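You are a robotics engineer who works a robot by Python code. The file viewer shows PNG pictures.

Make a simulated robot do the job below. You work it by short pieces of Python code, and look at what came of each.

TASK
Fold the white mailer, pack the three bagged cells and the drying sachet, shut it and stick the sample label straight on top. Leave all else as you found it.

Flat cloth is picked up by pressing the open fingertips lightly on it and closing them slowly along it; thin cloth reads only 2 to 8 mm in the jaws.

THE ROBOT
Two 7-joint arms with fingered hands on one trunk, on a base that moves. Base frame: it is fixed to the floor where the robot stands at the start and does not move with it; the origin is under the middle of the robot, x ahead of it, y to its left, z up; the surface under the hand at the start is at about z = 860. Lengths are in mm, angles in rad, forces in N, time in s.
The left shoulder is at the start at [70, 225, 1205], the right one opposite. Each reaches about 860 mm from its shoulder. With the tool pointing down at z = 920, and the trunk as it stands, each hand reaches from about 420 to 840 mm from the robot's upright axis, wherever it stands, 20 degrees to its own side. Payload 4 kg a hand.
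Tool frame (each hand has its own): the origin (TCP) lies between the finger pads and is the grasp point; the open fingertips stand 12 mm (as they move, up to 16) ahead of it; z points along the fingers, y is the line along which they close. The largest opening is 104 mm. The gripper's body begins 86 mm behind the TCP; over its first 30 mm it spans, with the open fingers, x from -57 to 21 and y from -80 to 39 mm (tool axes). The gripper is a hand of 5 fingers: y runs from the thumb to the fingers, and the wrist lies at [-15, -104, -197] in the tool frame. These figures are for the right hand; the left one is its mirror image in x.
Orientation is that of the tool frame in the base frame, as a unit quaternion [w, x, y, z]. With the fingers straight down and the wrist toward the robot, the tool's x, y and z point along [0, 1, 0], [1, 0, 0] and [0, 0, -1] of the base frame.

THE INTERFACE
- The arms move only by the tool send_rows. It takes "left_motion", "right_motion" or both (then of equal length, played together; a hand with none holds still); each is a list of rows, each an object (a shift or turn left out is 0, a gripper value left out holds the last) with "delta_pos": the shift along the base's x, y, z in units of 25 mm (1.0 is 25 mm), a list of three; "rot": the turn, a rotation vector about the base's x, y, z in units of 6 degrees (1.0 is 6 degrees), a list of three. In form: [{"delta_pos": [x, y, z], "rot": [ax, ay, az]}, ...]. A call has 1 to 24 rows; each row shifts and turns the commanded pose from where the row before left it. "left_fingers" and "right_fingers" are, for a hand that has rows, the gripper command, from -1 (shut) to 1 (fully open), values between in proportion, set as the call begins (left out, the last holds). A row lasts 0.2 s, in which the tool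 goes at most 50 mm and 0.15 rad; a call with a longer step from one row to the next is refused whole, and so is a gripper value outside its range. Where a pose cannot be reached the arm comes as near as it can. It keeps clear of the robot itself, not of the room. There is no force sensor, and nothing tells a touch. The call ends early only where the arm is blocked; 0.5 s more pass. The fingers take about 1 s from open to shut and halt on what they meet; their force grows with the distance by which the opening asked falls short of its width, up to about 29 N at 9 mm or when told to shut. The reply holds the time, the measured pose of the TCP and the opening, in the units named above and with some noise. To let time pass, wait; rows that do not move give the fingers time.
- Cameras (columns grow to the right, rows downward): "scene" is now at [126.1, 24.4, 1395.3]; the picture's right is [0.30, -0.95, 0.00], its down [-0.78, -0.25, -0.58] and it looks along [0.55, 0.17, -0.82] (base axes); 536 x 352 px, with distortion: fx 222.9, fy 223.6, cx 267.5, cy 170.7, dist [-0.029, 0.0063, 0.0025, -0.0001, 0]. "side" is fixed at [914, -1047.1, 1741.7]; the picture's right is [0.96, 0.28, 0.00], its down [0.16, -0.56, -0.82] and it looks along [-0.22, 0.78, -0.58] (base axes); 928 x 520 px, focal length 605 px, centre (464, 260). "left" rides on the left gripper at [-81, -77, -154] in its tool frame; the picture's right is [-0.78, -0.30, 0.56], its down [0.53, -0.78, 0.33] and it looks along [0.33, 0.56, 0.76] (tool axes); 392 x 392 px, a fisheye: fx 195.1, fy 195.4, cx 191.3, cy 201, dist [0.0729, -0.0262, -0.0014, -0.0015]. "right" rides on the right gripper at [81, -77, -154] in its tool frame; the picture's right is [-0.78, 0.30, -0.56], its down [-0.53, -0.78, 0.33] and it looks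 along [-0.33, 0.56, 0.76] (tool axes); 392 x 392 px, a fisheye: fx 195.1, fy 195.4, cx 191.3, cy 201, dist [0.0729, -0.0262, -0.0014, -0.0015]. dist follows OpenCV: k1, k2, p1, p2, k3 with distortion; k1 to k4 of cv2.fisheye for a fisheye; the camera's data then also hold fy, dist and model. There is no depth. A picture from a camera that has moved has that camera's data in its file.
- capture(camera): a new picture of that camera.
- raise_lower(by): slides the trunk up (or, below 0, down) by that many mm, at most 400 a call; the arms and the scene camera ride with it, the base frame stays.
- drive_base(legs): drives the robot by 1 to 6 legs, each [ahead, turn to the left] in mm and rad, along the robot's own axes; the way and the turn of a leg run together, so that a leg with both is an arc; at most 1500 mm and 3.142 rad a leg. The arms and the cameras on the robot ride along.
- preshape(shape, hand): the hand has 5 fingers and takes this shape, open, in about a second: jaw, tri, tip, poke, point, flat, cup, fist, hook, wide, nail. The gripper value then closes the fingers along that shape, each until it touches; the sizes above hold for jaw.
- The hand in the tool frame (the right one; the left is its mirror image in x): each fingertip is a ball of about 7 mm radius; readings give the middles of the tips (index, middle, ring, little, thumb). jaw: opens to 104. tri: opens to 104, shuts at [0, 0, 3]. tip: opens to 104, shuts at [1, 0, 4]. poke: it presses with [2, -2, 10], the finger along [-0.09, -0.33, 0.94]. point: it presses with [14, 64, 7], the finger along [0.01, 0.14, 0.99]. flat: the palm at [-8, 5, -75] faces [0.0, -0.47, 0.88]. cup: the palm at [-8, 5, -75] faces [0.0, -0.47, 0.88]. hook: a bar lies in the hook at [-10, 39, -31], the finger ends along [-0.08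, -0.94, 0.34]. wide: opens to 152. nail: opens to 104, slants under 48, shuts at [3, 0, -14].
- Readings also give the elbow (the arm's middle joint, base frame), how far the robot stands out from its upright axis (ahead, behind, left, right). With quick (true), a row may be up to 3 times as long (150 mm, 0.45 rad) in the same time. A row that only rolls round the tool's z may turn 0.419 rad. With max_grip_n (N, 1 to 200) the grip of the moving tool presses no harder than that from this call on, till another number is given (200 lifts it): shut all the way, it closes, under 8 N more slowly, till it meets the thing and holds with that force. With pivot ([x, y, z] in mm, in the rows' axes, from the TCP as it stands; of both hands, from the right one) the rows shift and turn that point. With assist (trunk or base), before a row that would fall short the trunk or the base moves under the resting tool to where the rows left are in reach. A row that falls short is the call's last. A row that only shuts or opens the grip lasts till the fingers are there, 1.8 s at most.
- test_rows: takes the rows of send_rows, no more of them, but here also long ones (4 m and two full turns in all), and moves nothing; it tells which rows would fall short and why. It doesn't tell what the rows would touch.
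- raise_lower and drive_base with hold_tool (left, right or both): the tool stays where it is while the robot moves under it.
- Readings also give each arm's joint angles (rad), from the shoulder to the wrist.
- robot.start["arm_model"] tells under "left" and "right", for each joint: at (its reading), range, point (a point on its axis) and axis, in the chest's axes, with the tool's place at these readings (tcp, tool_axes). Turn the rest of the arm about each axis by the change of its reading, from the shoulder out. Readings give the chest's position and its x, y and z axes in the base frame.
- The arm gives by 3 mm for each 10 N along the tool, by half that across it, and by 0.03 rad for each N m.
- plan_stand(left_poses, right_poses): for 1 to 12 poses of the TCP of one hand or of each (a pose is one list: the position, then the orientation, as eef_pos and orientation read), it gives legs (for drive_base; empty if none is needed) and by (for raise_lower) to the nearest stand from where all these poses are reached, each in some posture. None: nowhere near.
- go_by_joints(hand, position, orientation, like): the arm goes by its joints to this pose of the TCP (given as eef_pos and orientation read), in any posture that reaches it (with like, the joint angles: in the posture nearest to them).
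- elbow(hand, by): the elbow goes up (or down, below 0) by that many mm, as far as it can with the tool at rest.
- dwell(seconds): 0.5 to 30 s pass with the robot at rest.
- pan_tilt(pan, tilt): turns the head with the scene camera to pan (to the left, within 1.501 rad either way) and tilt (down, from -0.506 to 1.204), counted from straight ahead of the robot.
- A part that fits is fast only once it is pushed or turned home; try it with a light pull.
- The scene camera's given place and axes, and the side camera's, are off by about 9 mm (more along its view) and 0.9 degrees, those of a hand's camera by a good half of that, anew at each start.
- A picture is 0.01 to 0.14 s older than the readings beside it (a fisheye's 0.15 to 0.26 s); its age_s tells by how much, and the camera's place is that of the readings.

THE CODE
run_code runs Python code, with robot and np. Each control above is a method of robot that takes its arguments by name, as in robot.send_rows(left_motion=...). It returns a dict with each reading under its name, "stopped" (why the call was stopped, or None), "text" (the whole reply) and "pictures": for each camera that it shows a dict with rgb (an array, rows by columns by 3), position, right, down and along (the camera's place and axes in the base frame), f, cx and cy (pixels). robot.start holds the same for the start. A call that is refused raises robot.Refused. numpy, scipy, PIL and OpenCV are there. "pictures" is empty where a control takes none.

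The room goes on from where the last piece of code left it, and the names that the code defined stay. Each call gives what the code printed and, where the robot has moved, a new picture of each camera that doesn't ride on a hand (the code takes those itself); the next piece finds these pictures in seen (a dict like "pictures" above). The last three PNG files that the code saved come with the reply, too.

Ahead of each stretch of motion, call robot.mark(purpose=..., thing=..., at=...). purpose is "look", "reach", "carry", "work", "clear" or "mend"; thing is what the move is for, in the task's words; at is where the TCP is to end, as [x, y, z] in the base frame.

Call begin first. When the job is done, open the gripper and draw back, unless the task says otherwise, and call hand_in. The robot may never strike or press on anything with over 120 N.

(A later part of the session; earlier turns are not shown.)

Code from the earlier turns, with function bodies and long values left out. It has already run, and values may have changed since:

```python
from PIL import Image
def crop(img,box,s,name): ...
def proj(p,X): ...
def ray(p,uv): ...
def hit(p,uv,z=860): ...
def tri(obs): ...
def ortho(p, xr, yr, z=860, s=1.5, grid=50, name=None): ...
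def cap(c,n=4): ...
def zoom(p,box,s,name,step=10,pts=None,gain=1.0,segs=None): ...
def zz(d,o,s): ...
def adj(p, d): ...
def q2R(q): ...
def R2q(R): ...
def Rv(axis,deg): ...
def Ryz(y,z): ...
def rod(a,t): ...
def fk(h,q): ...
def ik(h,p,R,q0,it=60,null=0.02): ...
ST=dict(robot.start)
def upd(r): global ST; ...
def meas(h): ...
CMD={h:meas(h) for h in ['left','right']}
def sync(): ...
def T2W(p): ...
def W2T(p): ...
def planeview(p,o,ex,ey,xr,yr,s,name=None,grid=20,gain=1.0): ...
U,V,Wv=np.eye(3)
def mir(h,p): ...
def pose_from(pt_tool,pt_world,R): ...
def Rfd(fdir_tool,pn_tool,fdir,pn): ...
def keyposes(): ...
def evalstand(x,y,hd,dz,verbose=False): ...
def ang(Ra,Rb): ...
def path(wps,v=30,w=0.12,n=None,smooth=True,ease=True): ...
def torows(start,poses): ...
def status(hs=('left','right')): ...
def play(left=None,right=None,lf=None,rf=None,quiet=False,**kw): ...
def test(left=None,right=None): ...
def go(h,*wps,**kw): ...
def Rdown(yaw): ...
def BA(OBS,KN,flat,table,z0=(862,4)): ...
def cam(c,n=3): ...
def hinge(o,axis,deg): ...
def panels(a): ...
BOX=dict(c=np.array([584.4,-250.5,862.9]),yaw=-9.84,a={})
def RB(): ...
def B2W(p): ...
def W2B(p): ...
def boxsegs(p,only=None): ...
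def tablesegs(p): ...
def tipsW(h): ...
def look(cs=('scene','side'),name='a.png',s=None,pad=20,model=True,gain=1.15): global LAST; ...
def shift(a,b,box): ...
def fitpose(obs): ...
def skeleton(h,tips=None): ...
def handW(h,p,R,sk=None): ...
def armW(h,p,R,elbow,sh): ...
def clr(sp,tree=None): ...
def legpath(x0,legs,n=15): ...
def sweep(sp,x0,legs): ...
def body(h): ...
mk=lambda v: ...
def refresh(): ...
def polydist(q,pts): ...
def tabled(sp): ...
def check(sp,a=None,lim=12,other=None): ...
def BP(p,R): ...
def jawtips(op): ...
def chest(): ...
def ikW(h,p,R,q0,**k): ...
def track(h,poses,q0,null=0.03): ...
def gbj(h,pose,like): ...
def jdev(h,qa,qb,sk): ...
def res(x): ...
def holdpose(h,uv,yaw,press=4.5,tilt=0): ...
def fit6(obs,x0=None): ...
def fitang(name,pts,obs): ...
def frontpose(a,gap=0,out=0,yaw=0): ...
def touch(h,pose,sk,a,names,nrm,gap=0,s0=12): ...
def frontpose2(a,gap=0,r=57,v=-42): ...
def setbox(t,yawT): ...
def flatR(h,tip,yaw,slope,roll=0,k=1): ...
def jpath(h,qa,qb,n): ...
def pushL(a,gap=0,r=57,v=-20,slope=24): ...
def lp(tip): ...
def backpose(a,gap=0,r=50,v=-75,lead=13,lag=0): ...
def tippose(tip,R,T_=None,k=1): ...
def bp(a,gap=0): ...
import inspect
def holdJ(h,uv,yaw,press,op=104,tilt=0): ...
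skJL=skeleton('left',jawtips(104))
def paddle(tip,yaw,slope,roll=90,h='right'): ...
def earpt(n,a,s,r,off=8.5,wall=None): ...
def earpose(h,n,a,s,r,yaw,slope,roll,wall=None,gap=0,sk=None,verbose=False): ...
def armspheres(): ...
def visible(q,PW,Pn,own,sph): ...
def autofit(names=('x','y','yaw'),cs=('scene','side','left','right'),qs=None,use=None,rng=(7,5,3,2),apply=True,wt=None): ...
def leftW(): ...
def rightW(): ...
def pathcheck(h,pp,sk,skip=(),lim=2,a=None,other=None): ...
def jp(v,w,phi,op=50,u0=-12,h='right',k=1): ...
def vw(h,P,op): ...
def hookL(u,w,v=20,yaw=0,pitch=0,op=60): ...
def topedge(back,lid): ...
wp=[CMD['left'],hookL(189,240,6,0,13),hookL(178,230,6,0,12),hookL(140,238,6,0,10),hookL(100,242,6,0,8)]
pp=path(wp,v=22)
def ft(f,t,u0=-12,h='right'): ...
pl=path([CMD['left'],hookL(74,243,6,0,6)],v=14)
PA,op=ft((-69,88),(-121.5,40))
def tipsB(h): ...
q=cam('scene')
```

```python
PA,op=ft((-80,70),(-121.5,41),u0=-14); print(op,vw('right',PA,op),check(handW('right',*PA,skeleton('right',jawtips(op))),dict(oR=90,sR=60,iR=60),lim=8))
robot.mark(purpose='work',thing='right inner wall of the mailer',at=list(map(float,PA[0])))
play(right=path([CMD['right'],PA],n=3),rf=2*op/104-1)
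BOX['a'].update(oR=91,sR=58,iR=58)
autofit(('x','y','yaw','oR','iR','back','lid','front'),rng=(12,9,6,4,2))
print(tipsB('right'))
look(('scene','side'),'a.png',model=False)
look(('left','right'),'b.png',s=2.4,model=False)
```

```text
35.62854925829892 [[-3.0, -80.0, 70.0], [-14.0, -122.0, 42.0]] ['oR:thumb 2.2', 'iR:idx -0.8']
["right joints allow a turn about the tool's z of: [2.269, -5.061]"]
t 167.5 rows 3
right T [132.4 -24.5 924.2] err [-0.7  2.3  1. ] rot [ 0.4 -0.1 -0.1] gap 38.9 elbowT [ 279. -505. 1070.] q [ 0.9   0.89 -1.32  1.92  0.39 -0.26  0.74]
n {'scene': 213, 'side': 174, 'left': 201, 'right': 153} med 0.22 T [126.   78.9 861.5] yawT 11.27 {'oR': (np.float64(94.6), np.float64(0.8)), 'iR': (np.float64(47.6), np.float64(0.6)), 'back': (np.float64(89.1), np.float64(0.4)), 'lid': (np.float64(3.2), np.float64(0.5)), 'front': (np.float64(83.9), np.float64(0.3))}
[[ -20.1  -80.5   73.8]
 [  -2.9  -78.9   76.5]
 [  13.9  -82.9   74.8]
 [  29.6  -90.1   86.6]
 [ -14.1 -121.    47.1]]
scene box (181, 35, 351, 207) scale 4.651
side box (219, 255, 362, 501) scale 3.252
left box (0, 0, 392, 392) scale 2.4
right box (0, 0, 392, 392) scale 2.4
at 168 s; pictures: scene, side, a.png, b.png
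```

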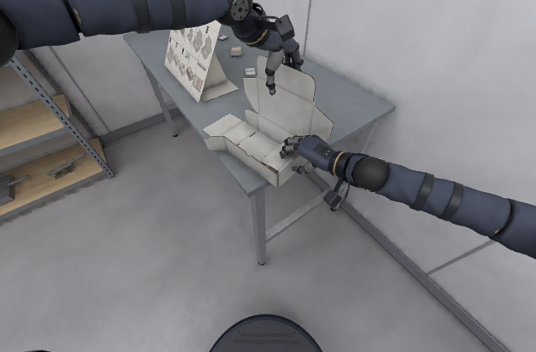

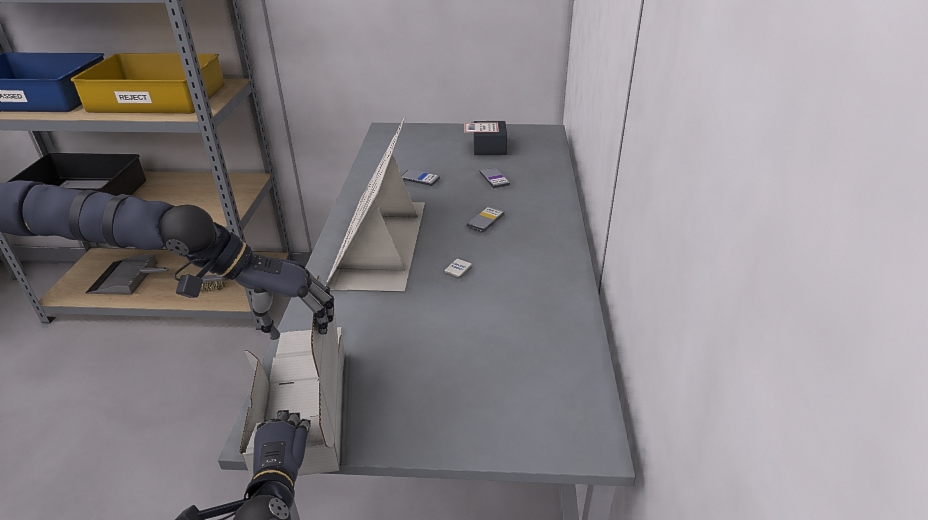

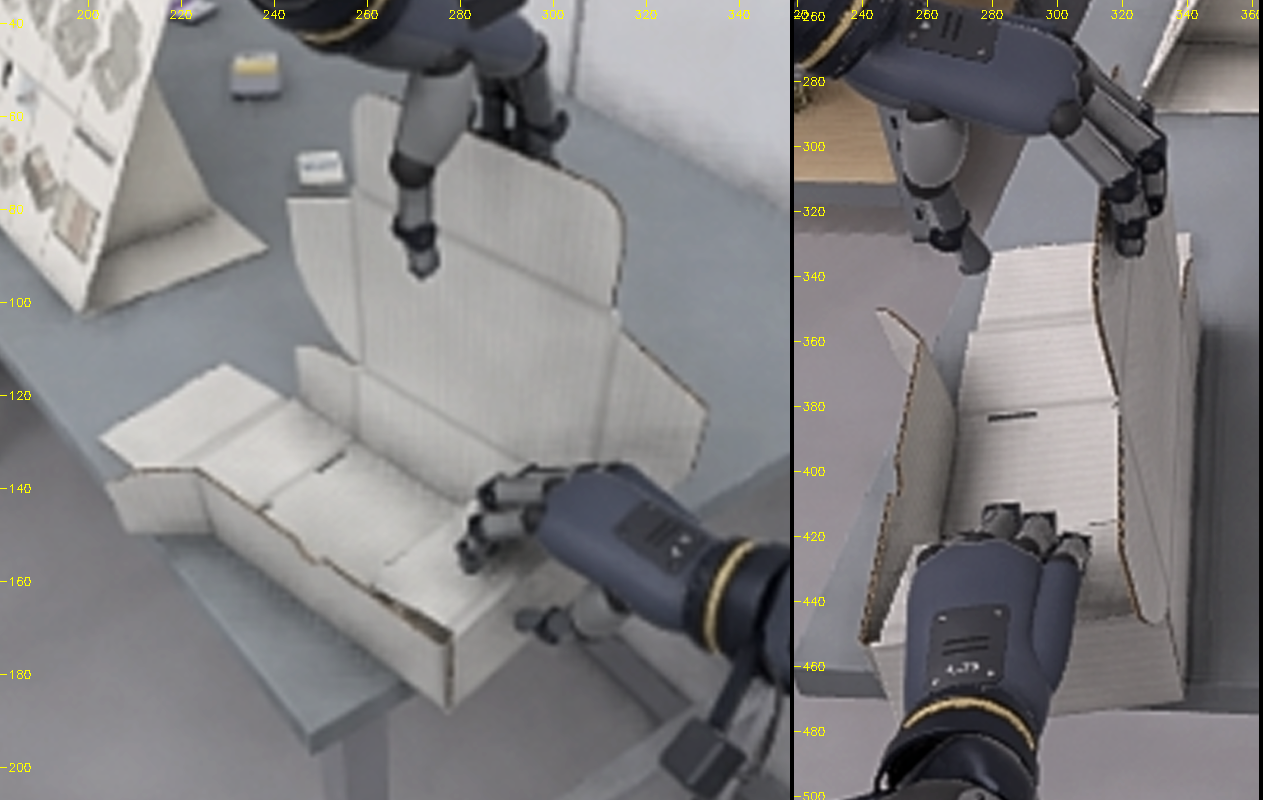

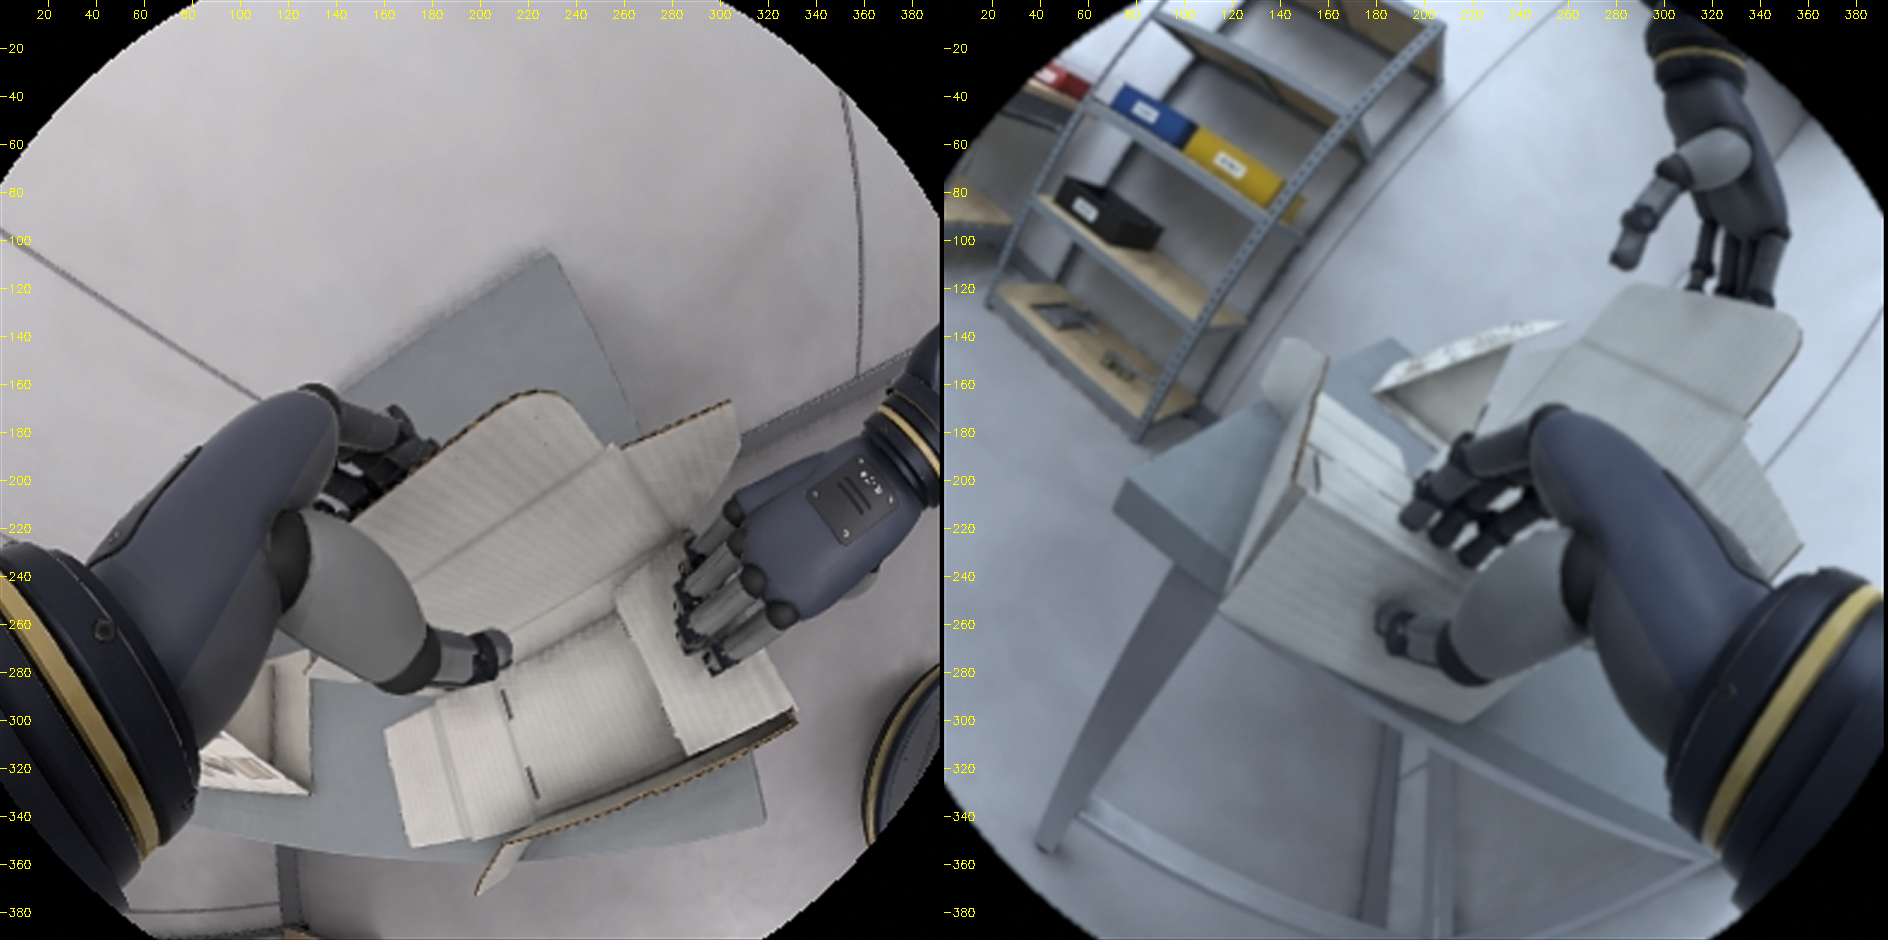

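```python
PA,op=ft((-86,53),(-123,38),u0=-14); print(op,vw('right',PA,op),check(handW('right',*PA,skeleton('right',jawtips(op))),dict(oR=90,sR=75,iR=75),lim=8))
robot.mark(purpose='work',thing='right inner wall of the mailer',at=list(map(float,PA[0])))
play(right=path([CMD['right'],PA],n=3),rf=2*op/104-1)
BOX['a'].update(oR=91,sR=72,iR=72)
autofit(('x','y','yaw','oR','iR','back','lid','front'),rng=(12,9,6,4,2))
print(tipsB('right'))
look(('scene','side'),'a.png',model=False)
look(('left','right'),'b.png',s=2.4,model=False)
```

```text
24.92492955535426 [[-3.0, -86.0, 53.0], [-14.0, -123.0, 39.0]] ['eFR:idx 2.5', 'eBR:lit 6.3', 'oR:thumb 3.4', 'sR:lit 4.0', 'iR:idx -3.4']
["right joints allow a turn about the tool's z of: [1.92, -0.175]"]
t 169.2 rows 3
right T [134.3 -27.8 916.2] err [1.2 0.5 2.9] rot [ 0.3 -0.2 -0.4] gap 30.1 elbowT [ 296. -470. 1130.] q [ 1.23  0.86 -1.62  1.91  0.65 -0.41  0.69]
n {'scene': 198, 'side': 169, 'left': 181, 'right': 149} med 0.22 T [126.1  79.  861.5] yawT 11.28 {'oR': (np.float64(97.3), np.float64(2.1)), 'iR': (np.float64(89.6), np.float64(1.5)), 'back': (np.float64(89.6), np.float64(0.4)), 'lid': (np.float64(2.5), np.float64(0.5)), 'front': (np.float64(84.2), np.float64(0.3))}
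[[ -19.3  -85.    60.5]
 [  -1.4  -84.1   60. ]
 [  15.6  -87.1   63. ]
 [  29.9  -92.4   73.7]
 [ -13.2 -121.    46.3]]
scene box (181, 35, 351, 208) scale 4.624
side box (219, 255, 362, 501) scale 3.252
left box (0, 0, 392, 392) scale 2.4
right box (0, 0, 392, 392) scale 2.4
at 169 s; pictures: scene, side, a.png, b.png
```

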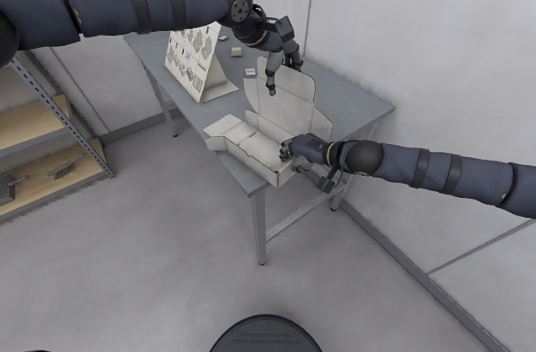

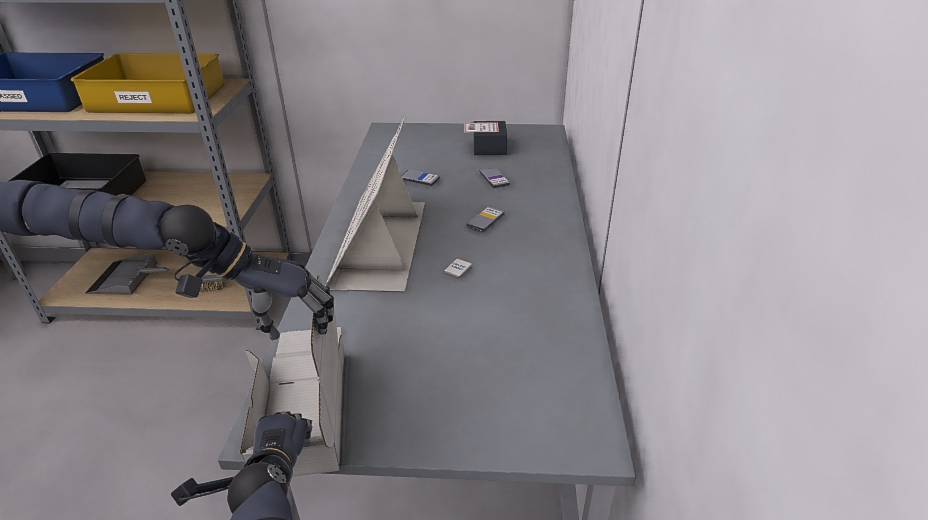

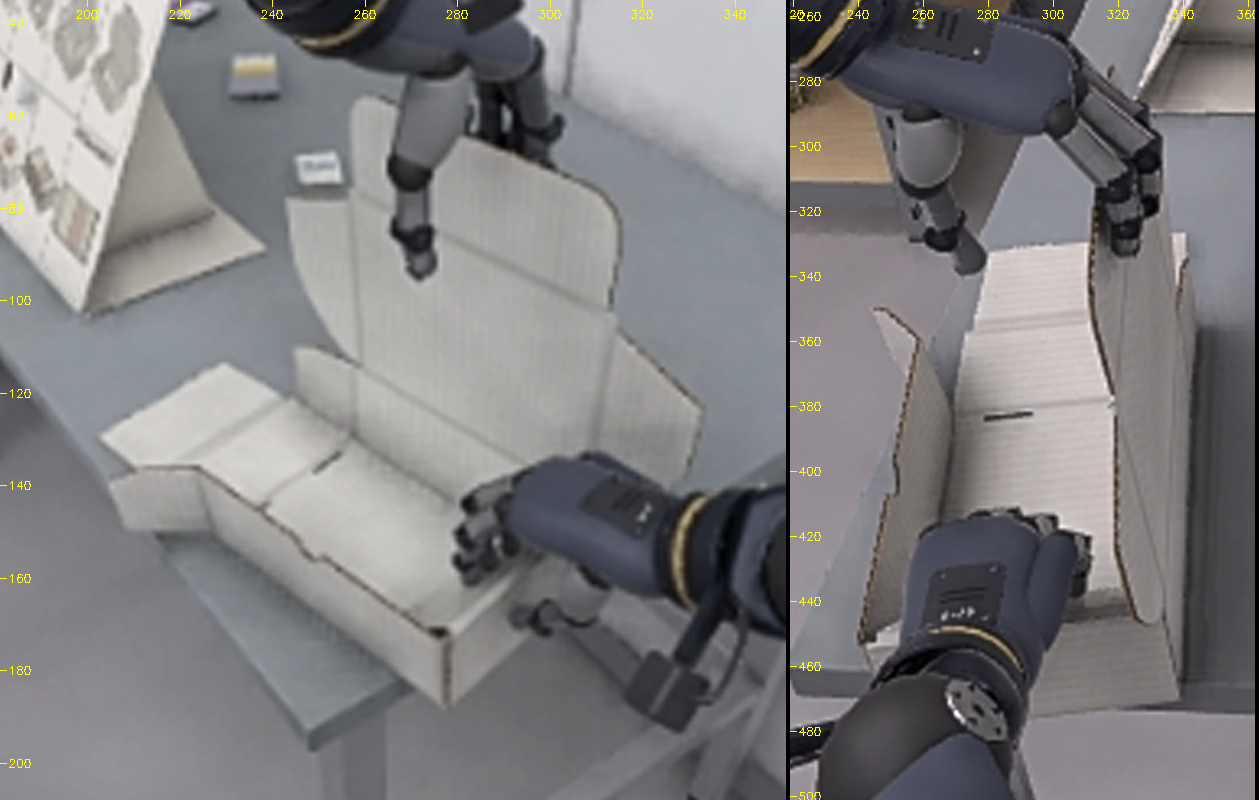

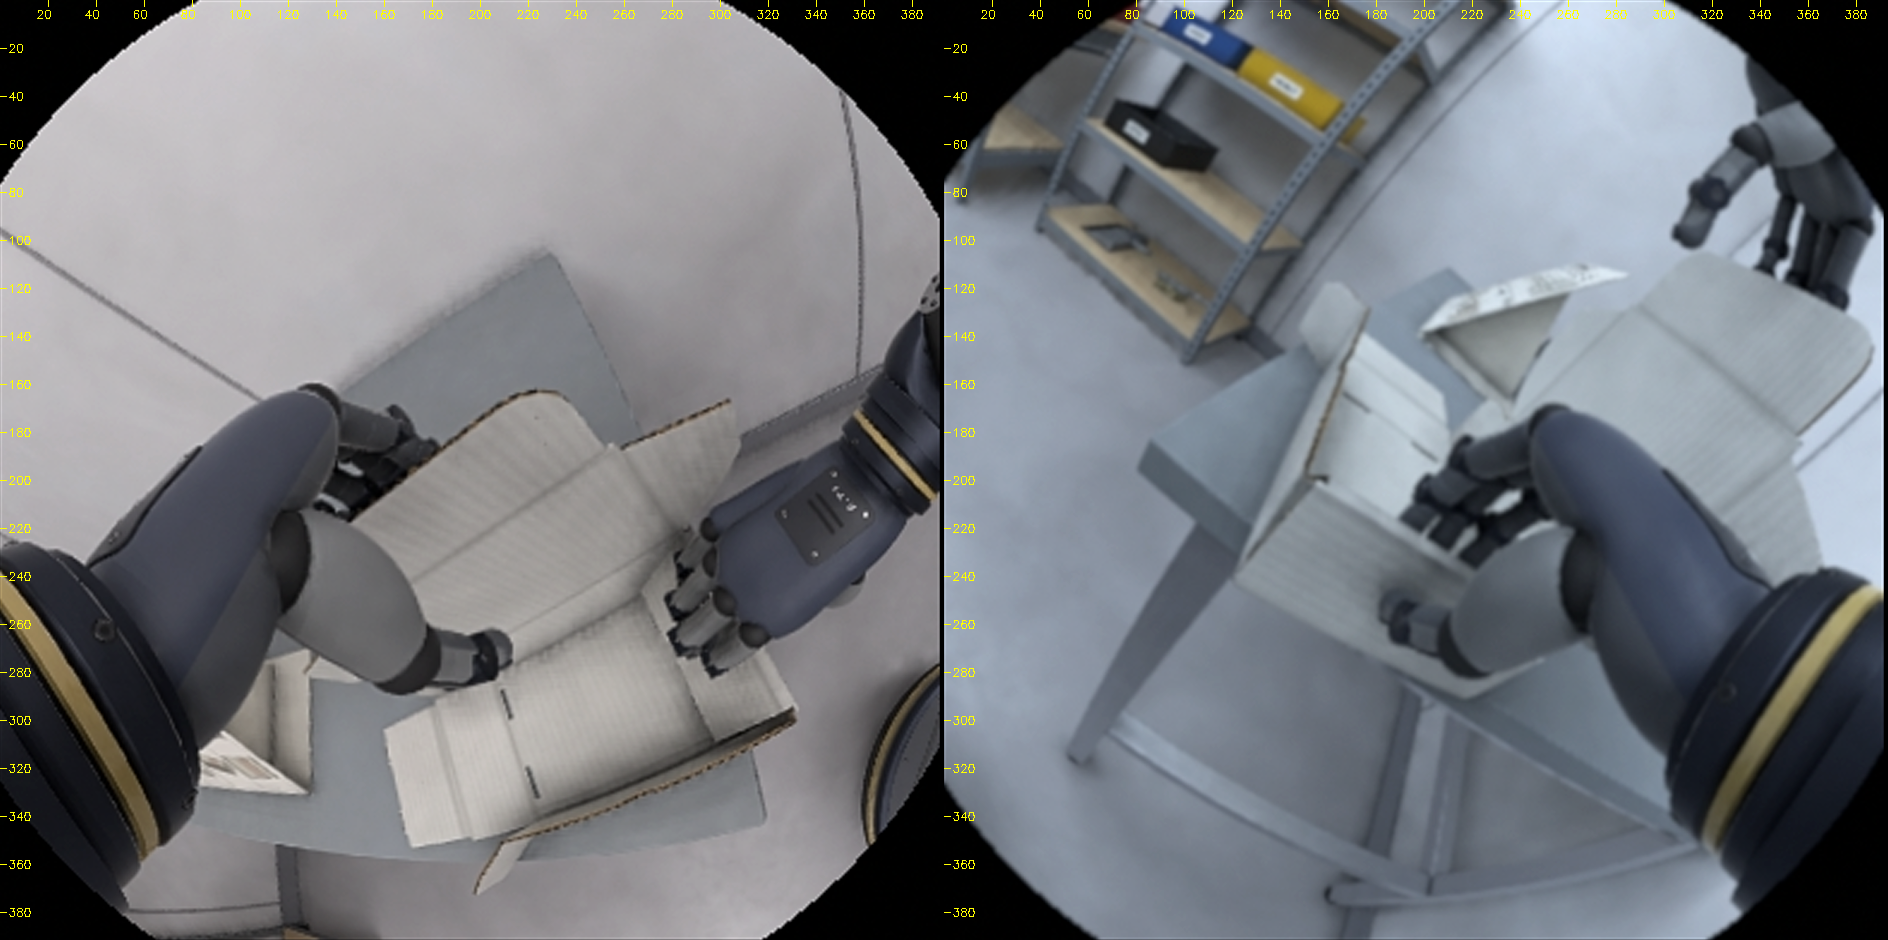

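```python
PA,op=ft((-95.5,47),(-120,43),u0=-14); print(op,vw('right',PA,op),check(handW('right',*PA,skeleton('right',jawtips(op))),dict(oR=90,sR=90,iR=90),lim=8))
robot.mark(purpose='work',thing='right inner wall of the mailer',at=list(map(float,PA[0])))
play(right=path([CMD['right'],PA],n=4),rf=-1)
BOX['a'].update(oR=90,sR=88,iR=88,eFR=90,eBR=90)
autofit(('x','y','yaw','back','lid','front'),rng=(9,6,4,2))
print(tipsB('right'))
look(('scene','side'),'a.png',model=False)
q=cam('left',5); a=zoom(q,(230,200,350,330),7,None,step=20); b=zoom(q,(230,200,350,330),7,None,step=20,segs=boxsegs(q)); Image.fromarray(np.hstack([a,b])).save('b.png')
```

```text
9.82438317461282 [[-3.0, -95.0, 47.0], [-14.0, -120.0, 44.0]] ['eFR:idx -5.4', 'eBR:ring -0.4', 'oR:thumb 0.1', 'sR:lit 0.8', 'iR:lit -0.7']
["right joints allow a turn about the tool's z of: [2.618, -0.175]"]
t 170.6 rows 4
right T [133.  -29.4 912.7] err [-0.6  0.3  1. ] rot [ 0.1 -0.1  0.1] gap 27.1 elbowT [ 298. -431. 1172.] q [ 1.44  0.76 -1.77  1.85  1.   -0.57  0.53]
n {'scene': 172, 'side': 135, 'left': 139, 'right': 116} med 0.49 T [125.3  76.2 861.5] yawT 10.17 {'back': (np.float64(88.1), np.float64(0.5)), 'lid': (np.float64(3.0), np.float64(0.7)), 'front': (np.float64(86.8), np.float64(0.3))}
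[[ -17.5  -85.3   50.9]
 [  -0.4  -83.5   52. ]
 [  16.4  -84.2   54.7]
 [  31.7  -88.2   66.9]
 [ -12.6 -120.2   47.5]]
scene box (182, 35, 352, 209) scale 4.598
side box (219, 256, 363, 502) scale 3.252
at 171 s; pictures: scene, side, a.png, b.png
```

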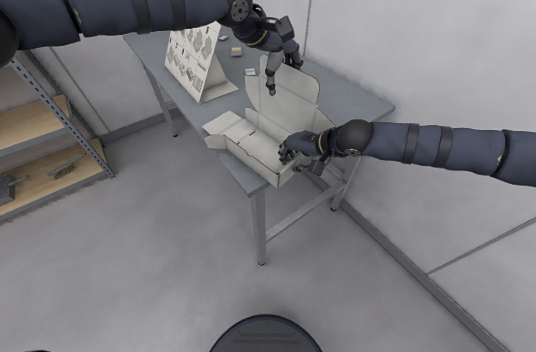

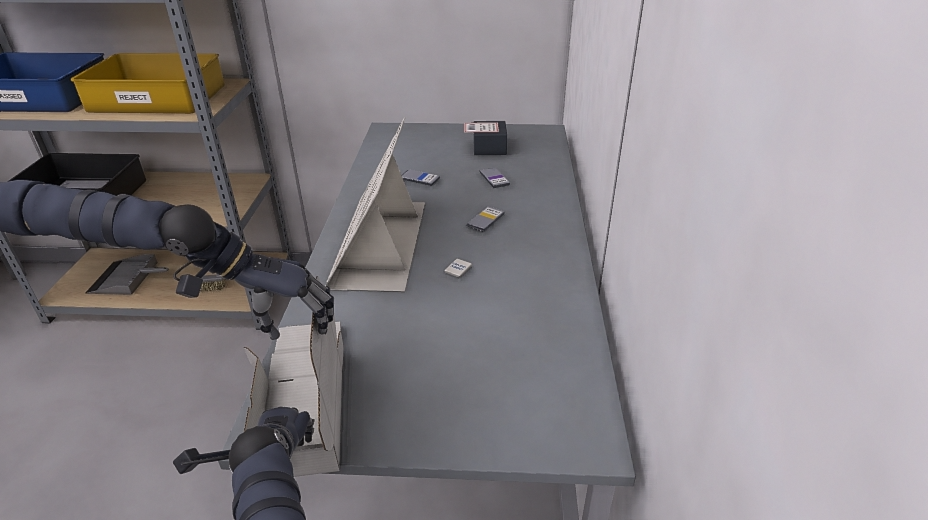

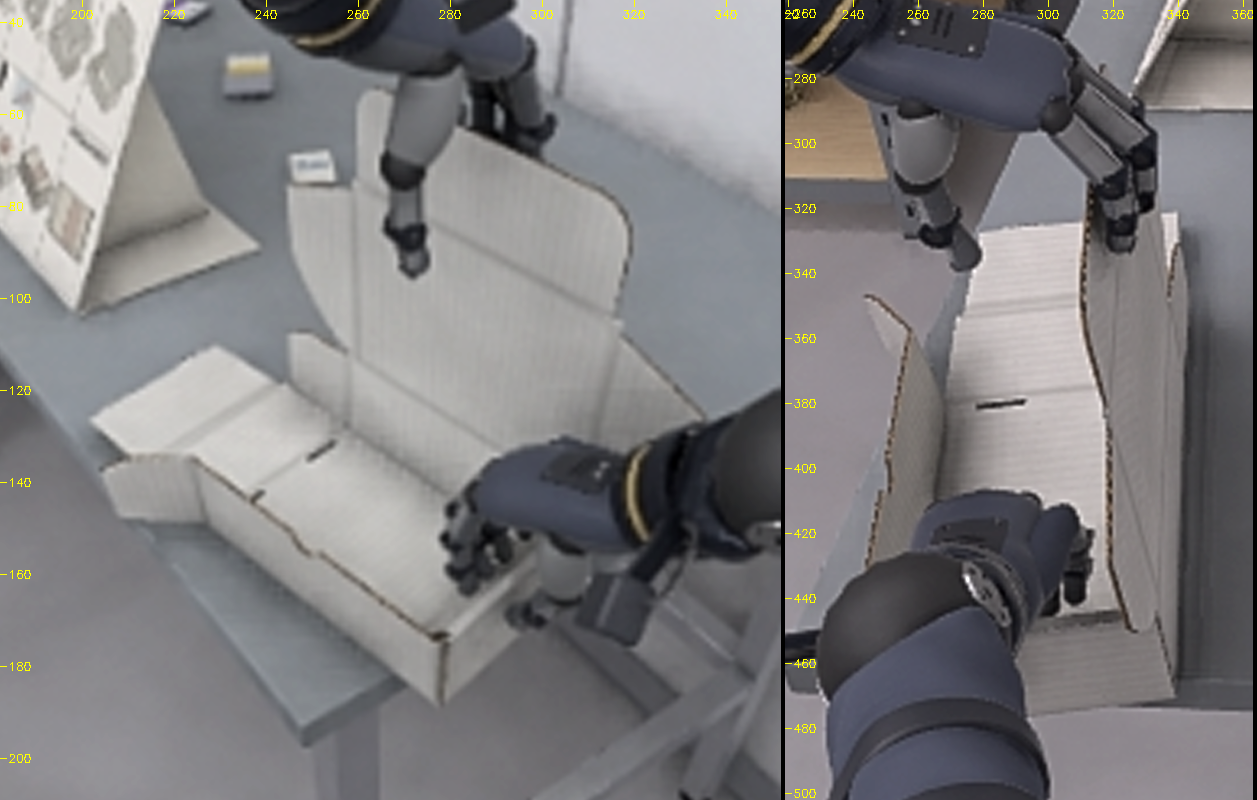

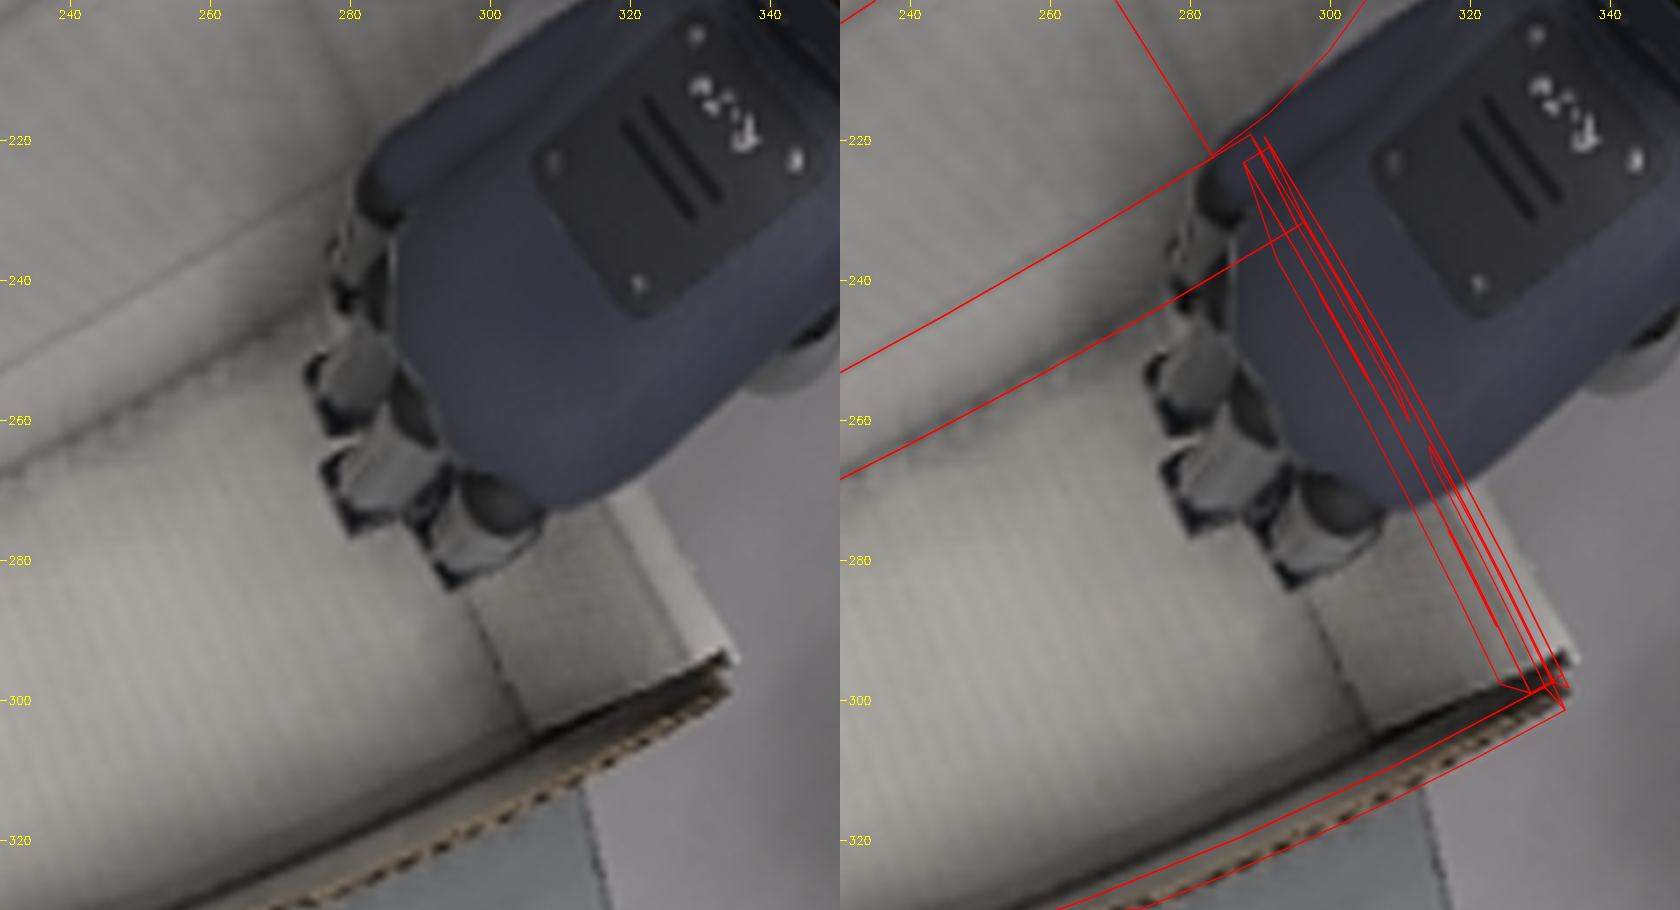

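```python
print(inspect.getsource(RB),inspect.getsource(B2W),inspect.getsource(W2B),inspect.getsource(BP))
BOX['roll']=0.;BOX['pitch']=0.
def RB(): return Rv(Wv,BOX['yaw'])@Rv(U,BOX.get('roll',0)+1e-9)@Rv(V,BOX.get('pitch',0)+1e-9)
src=inspect.getsource(autofit).replace("elif k=='yaw': BOX['yaw']=v","elif k in ('yaw','roll','pitch'): BOX[k]=v").replace("BOX['yaw'] if k=='yaw'","BOX[k] if k in ('yaw','roll','pitch')").replace("(round(v,1),round(e,1))","(round(float(v),1),round(float(e),1))").replace("keep=(BOX['c'].copy(),BOX['yaw'],dict(BOX['a']))","keep=(BOX['c'].copy(),BOX['yaw'],dict(BOX['a']),BOX['roll'],BOX['pitch'])").replace("BOX['c'][:],BOX['yaw'],BOX['a']=keep","BOX['c'][:],BOX['yaw'],BOX['a'],BOX['roll'],BOX['pitch']=keep")
AUTOSRC=src; exec(src)
BOX['roll']=3; BOX['c'][2]=865.5; BOX['a'].update(sR=75,iR=78)
qs=autofit(('x','y','z','yaw','roll','pitch','back','lid','front','oR'),rng=(9,6,4,3,2))
q=qs['left']; 
fitang('iR',[('iR',1)],[(q,(305.8,305.2))]); print(panels(BOX['a'])['iR'].round(1))
print(tipsB('right'))
a=zoom(q,(250,240,350,330),8,None,step=20,segs=boxsegs(q)); q=qs['scene']; b=zoom(q,(255,145,305,195),14.4,None,step=10); Image.fromarray(np.hstack([a,b])).save('b.png')
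q=cam('right',5); zoom(q,(110,140,250,260),7,'a.png',step=20)
```

```text
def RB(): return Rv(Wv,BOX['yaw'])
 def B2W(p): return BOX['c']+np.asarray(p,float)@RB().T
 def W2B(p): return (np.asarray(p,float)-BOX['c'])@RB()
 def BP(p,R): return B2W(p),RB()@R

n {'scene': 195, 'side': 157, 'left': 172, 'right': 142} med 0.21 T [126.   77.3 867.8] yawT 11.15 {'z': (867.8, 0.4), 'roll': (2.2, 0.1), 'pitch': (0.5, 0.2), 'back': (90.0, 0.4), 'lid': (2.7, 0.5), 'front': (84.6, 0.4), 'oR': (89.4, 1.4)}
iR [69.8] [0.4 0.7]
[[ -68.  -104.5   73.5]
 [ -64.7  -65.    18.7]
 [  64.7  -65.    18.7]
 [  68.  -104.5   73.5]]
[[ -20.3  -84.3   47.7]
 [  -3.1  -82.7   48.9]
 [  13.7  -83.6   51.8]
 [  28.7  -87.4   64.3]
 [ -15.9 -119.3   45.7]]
at 171 s; pictures: b.png, a.png
```

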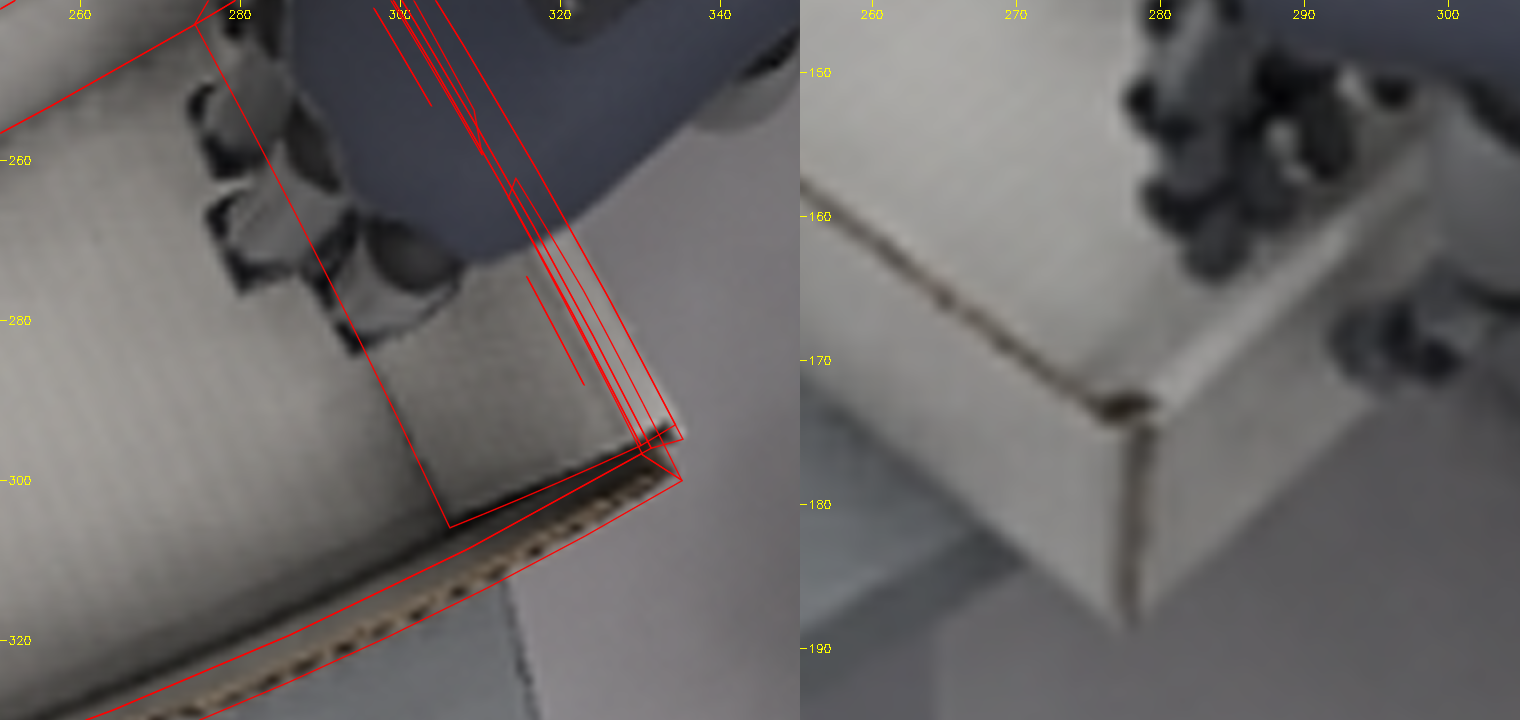

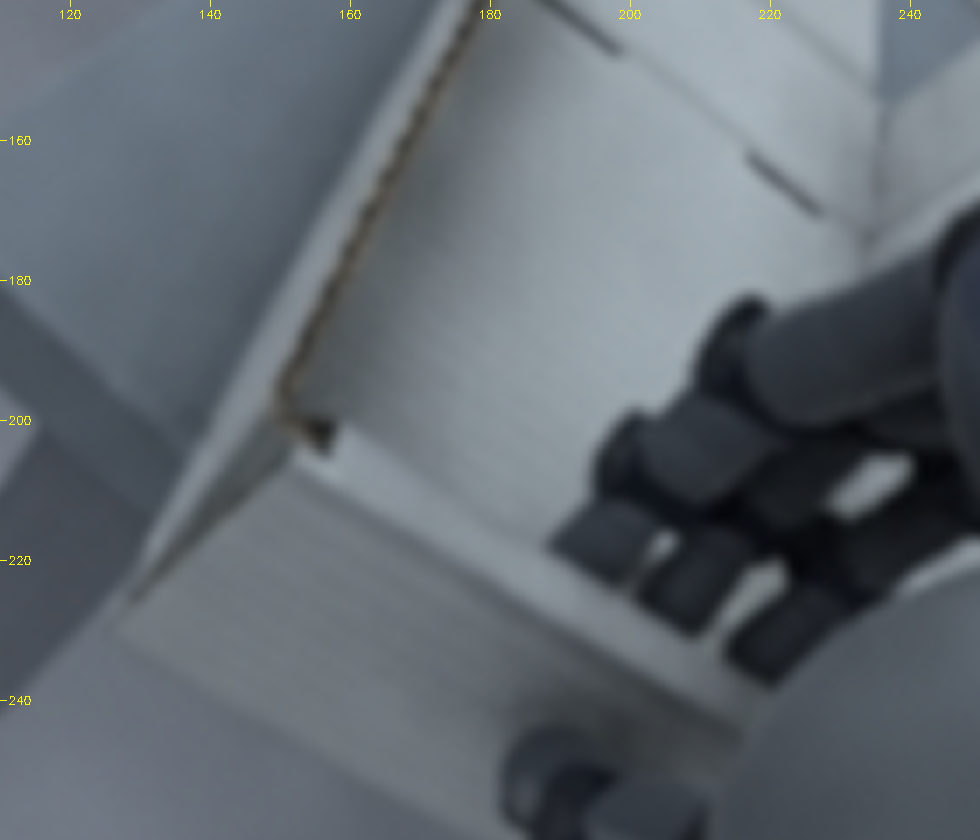

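```python
BOXT=dict(c=BOX['c'].copy(),roll=BOX['roll'],pitch=BOX['pitch'])
BOX['c'][2]=861.5; BOX['roll']=0; BOX['pitch']=0
print(tipsB('left'))
Pl=(CMD['left'][0]+RB()@[42,0,0],CMD['left'][1])
robot.mark(purpose='clear',thing='lid of the mailer',at=list(map(float,Pl[0])))
play(left=path([CMD['left'],Pl],v=16)); status(('right',)); print(tipsB('right'),ST['right_fingertips'])
print(ST.get('text','')[:1500] if isinstance(ST.get('text',''),str) else '')
BOX['roll']=2; BOX['c'][2]=866; BOX['a'].update(back=86,lid=1)
qs=autofit(('x','y','z','yaw','roll','pitch','back','lid','front'),rng=(9,6,4,3,2))
look(('scene','left'),'a.png')
```

```text
[[ 75.2 -27.1 246.3]
 [ 76.8 -10.7 246.4]
 [ 77.2   4.8 250. ]
 [ 77.2  21.4 262.1]
 [  1.1 -19.3 239.2]]
["left joints allow a turn about the tool's z of: [0.698, -1.396]"]
t 171.6 rows 4
left T [ 208.9   73.3 1106.9] err [ 0.3  0.8 -1.2] rot [-0.   0.1 -0.3] gap 59.8 elbowT [-224.   36. 1307.] q [ 1.9   0.16 -1.88  1.11  1.86 -0.76  0.17]
right T [133.  -29.7 912.5] err [-0.5  0.1  0.8] rot [-0.  -0.1  0.1] gap 27.5 elbowT [ 300. -432. 1171.] q [ 1.44  0.76 -1.77  1.85  1.   -0.57  0.54]
[[ -19.9  -86.2   50.6]
 [  -2.7  -84.7   51.8]
 [  14.1  -85.7   54.5]
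 [  29.3  -89.9   66.7]
 [ -14.3 -120.8   46.5]] [[6.0, 19.8, 3.6], [-11.2, 21.4, 2.7], [-28.0, 20.8, -0.1], [-43.2, 18.5, -12.8], [0.5, -15.0, 2.1]]
time: 171.6
left_eef_pos: [503.4, -426.8, 1106.9]
left_orientation: [0.029, 0.559, 0.828, 0.043]
left_finger_gap: 59.8
left_shape: jaw
left_fingertips: [[-5.1, 36.7, 4.2], [11.4, 37.7, 4.2], [26.9, 38.0, 0.6], [43.5, 38.8, -11.5], [0.4, -38.0, 3.4]]
left_joint angles: [1.897, 0.164, -1.876, 1.11, 1.857, -0.757, 0.168]
left_elbow: [89.4, -557.0, 1307.3]
right_eef_pos: [451.8, -543.8, 912.5]
right_orientation: [-0.016, -0.207, 0.975, 0.079]
right_finger_gap: 27.5
right_shape: jaw
right_fingertips: [[6.0, 19.8, 3.6], [-11.2, 21.4, 2.7], [-28.0, 20.8, -0.1], [-43.2, 18.5, -12.8], [0.5, -15.0, 2.1]]
right_joint angles: [1.442, 0.759, -1.772, 1.852, 1.002, -0.569, 0.536]
right_elbow: [702.1, -899.9, 1170.6]
left joints allow a turn about the tool's z of: [0.698, -1.396]
trunk travel left (down, up): [-702.0, 238.0]
robot x, y, heading: [170.9, -1015.3, 1.146]
stands out: [741.0, 270.0, 337.0, 509.0]
chest position: [168.5, -1015.4, 1206.7]
chest axes: [[0.4087, 0.9126, 0.0002], [-0.9126, 0.4087, 0.0], [-0.0001, -0.0002, 1.0]]
head pan, tilt: [0.0, 0.899]
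n {'scene': 200, 'side': 162, 'left': 196, 'right': 149} med 0.28 T [126.8  78.2 866.8] yawT 11.17 {'z': (866.8, 0.4), 'roll': (2.6, 0.1), 'pitch': (-0.9, 0.2), 'back': (84.7, 0.4), 'lid': (2.2, 0.5), 'front': (86.9, 0.4)}
scene box (180, 30, 357, 208) scale 4.494
left box (0, 0, 392, 392) scale 2.041
at 172 s; pictures: scene, side, a.png
```

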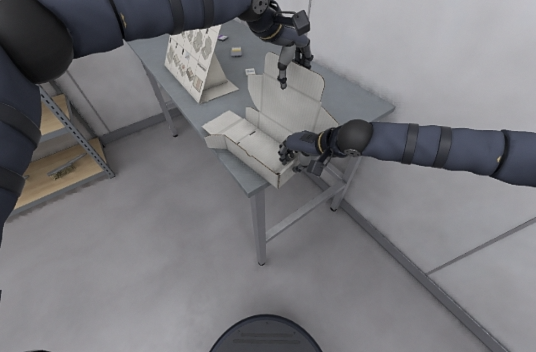

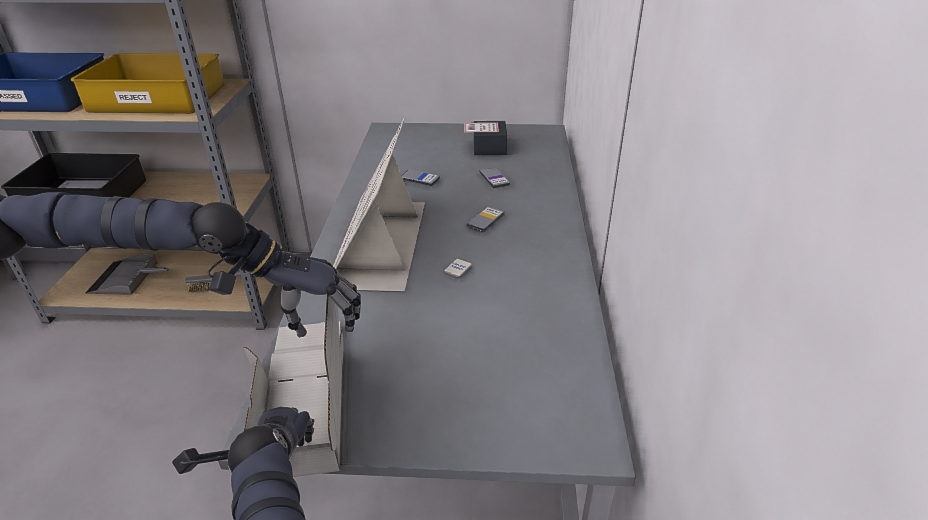

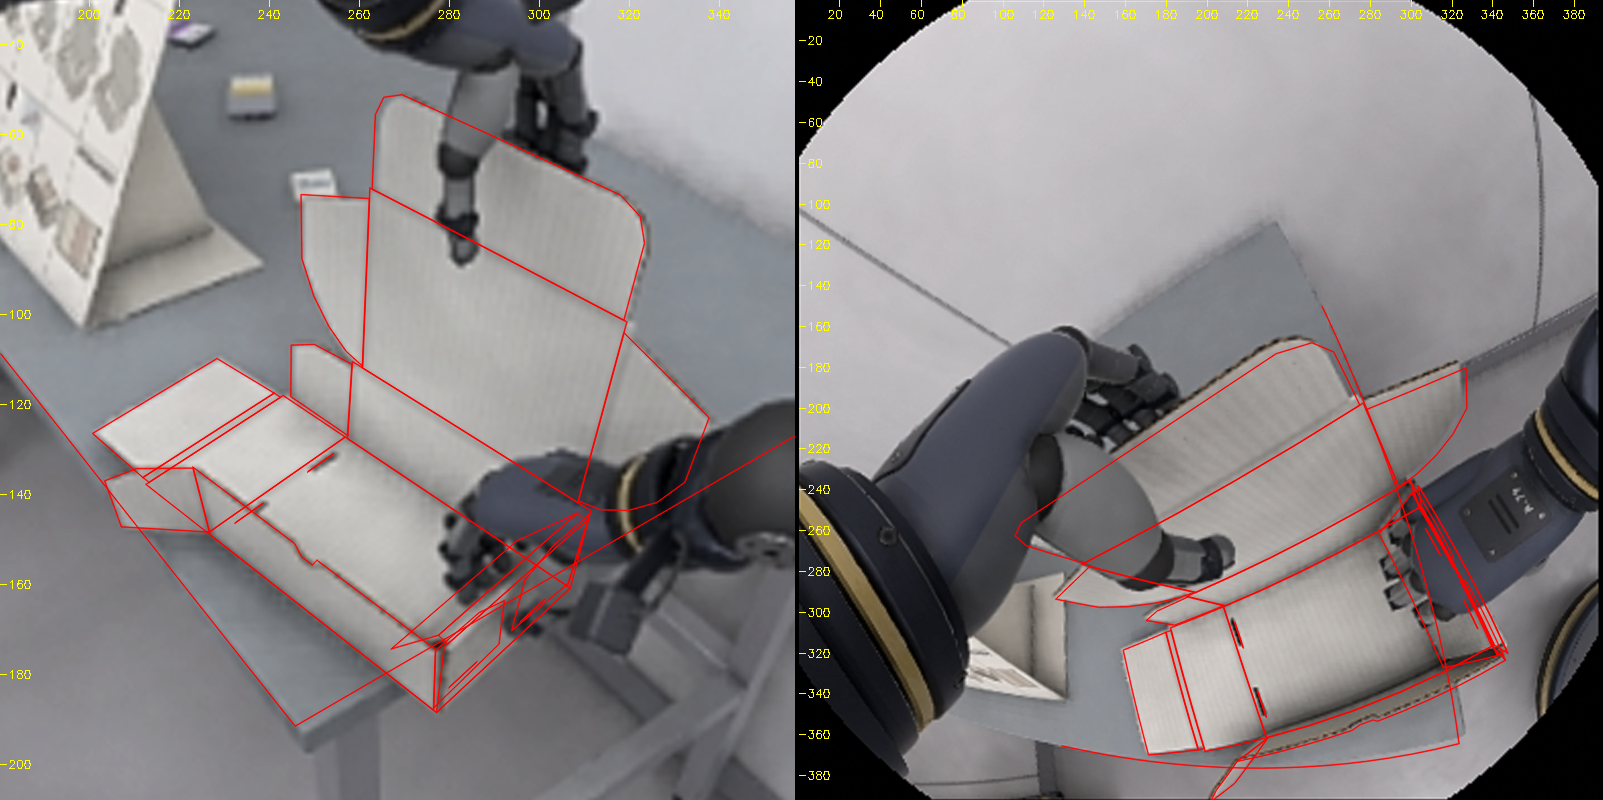

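```python
BOX['c'][2]=861.5; BOX['roll']=0; BOX['pitch']=0
sh=RB()@np.array([3,42,0.]); 
pr=path([CMD['right'],(CMD['right'][0]+sh+[0,0,-1],CMD['right'][1])],v=10)
BOX['c']=BOX['c']+sh
Ph=holdJ('left',(-60,12),0,0,104)
p0,R0=CMD['left']
pl=path([CMD['left'],(p0+RB()@[-10,8,38],R0),(p0+RB()@[-75,20,40],R0),(B2W([-55,12,185]),Ph[1]),(B2W([-62,12,105]),Ph[1])],v=40)
pathcheck('left',pl[2:],skJL,lim=3,other=handW('right',*pr[-1],skeleton('right')))
print(check(handW('left',*Ph,skJL),dict(front=85),lim=12,other=handW('right',*pr[-1],skeleton('right'))))
r=test(left=pl+[Ph],right=pr)
if 'every row' in r['text']:
    robot.mark(purpose='reach',thing='front wall of the mailer; the right hand slides the mailer onto the table',at=list(map(float,Ph[0])))
    play(left=pl[:3],right=pr[:3],quiet=True)
    play(left=pl[3:],right=pr[3:],lf=1)
    BOX['roll']=1.5; BOX['c'][2]=864
    autofit(('x','y','z','yaw','roll','pitch','back','lid','front'),rng=(12,9,6,4,3,2))
    print(tipsB('right'))
    look(('scene','side'),'a.png')
    look(('left','right'),'b.png',s=2.4,model=False)
```

```text
pathcheck 7 []
['base:mid -0.0', 'front:thumb 2.9', 'TABLE:thumb 2.5']
every row is in reach
left fingertips at the last pose, as now bent (base frame): [[385.0, -403.0, 869.0], [378.0, -388.0, 869.0], [372.0, -373.0, 873.0], [367.0, -358.0, 885.0], [314.0, -428.0, 869.0]]
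right fingertips at the last pose, as now bent (base frame): [[424.0, -488.0, 910.0], [439.0, -480.0, 911.0], [455.0, -475.0, 914.0], [470.0, -471.0, 925.0], [443.0, -518.0, 906.0]]
["left joints allow a turn about the tool's z of: [1.222, -2.094]", "right joints allow a turn about the tool's z of: [2.618, -0.175]"]
["left joints allow a turn about the tool's z of: [1.571, 0.0]", "right joints allow a turn about the tool's z of: [2.793, 0.0]"]
t 175.7 rows 6
left T [ 58.  120.6 964.1] err [-0.4  0.9 -2.4] rot [-0.2 -0.1 -0.5] gap 103.7 elbowT [-338.   85. 1266.] q [ 1.82  0.55 -2.09  1.54  1.64 -0.55  0.26]
right T [129.7  11.9 911.1] err [ 1.3 -0.1  0.4] rot [ 0.1 -0.2  0.1] gap 15.2 elbowT [ 287. -395. 1169.] q [ 1.44  0.64 -1.76  1.71  1.06 -0.56  0.5 ]
n {'scene': 144, 'side': 172, 'left': 80, 'right': 128} med 0.17 T [123.4 117.5 864.4] yawT 9.63 {'z': (864.4, 0.4), 'roll': (-0.2, 0.1), 'pitch': (0.8, 0.2), 'back': (87.7, 0.4), 'lid': (-0.2, 0.5), 'front': (85.3, 0.4)}
[[ -20.7  -89.1   44.8]
 [  -1.3  -89.1   45.6]
 [  15.   -89.9   48.9]
 [  28.9  -94.2   61.9]
 [ -13.9 -115.1   43.7]]
scene box (177, 27, 342, 199) scale 4.651
side box (225, 241, 367, 479) scale 3.361
left box (0, 0, 392, 392) scale 2.4
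right box (0, 0, 392, 392) scale 2.4
at 176 s; pictures: scene, side, a.png, b.png
```

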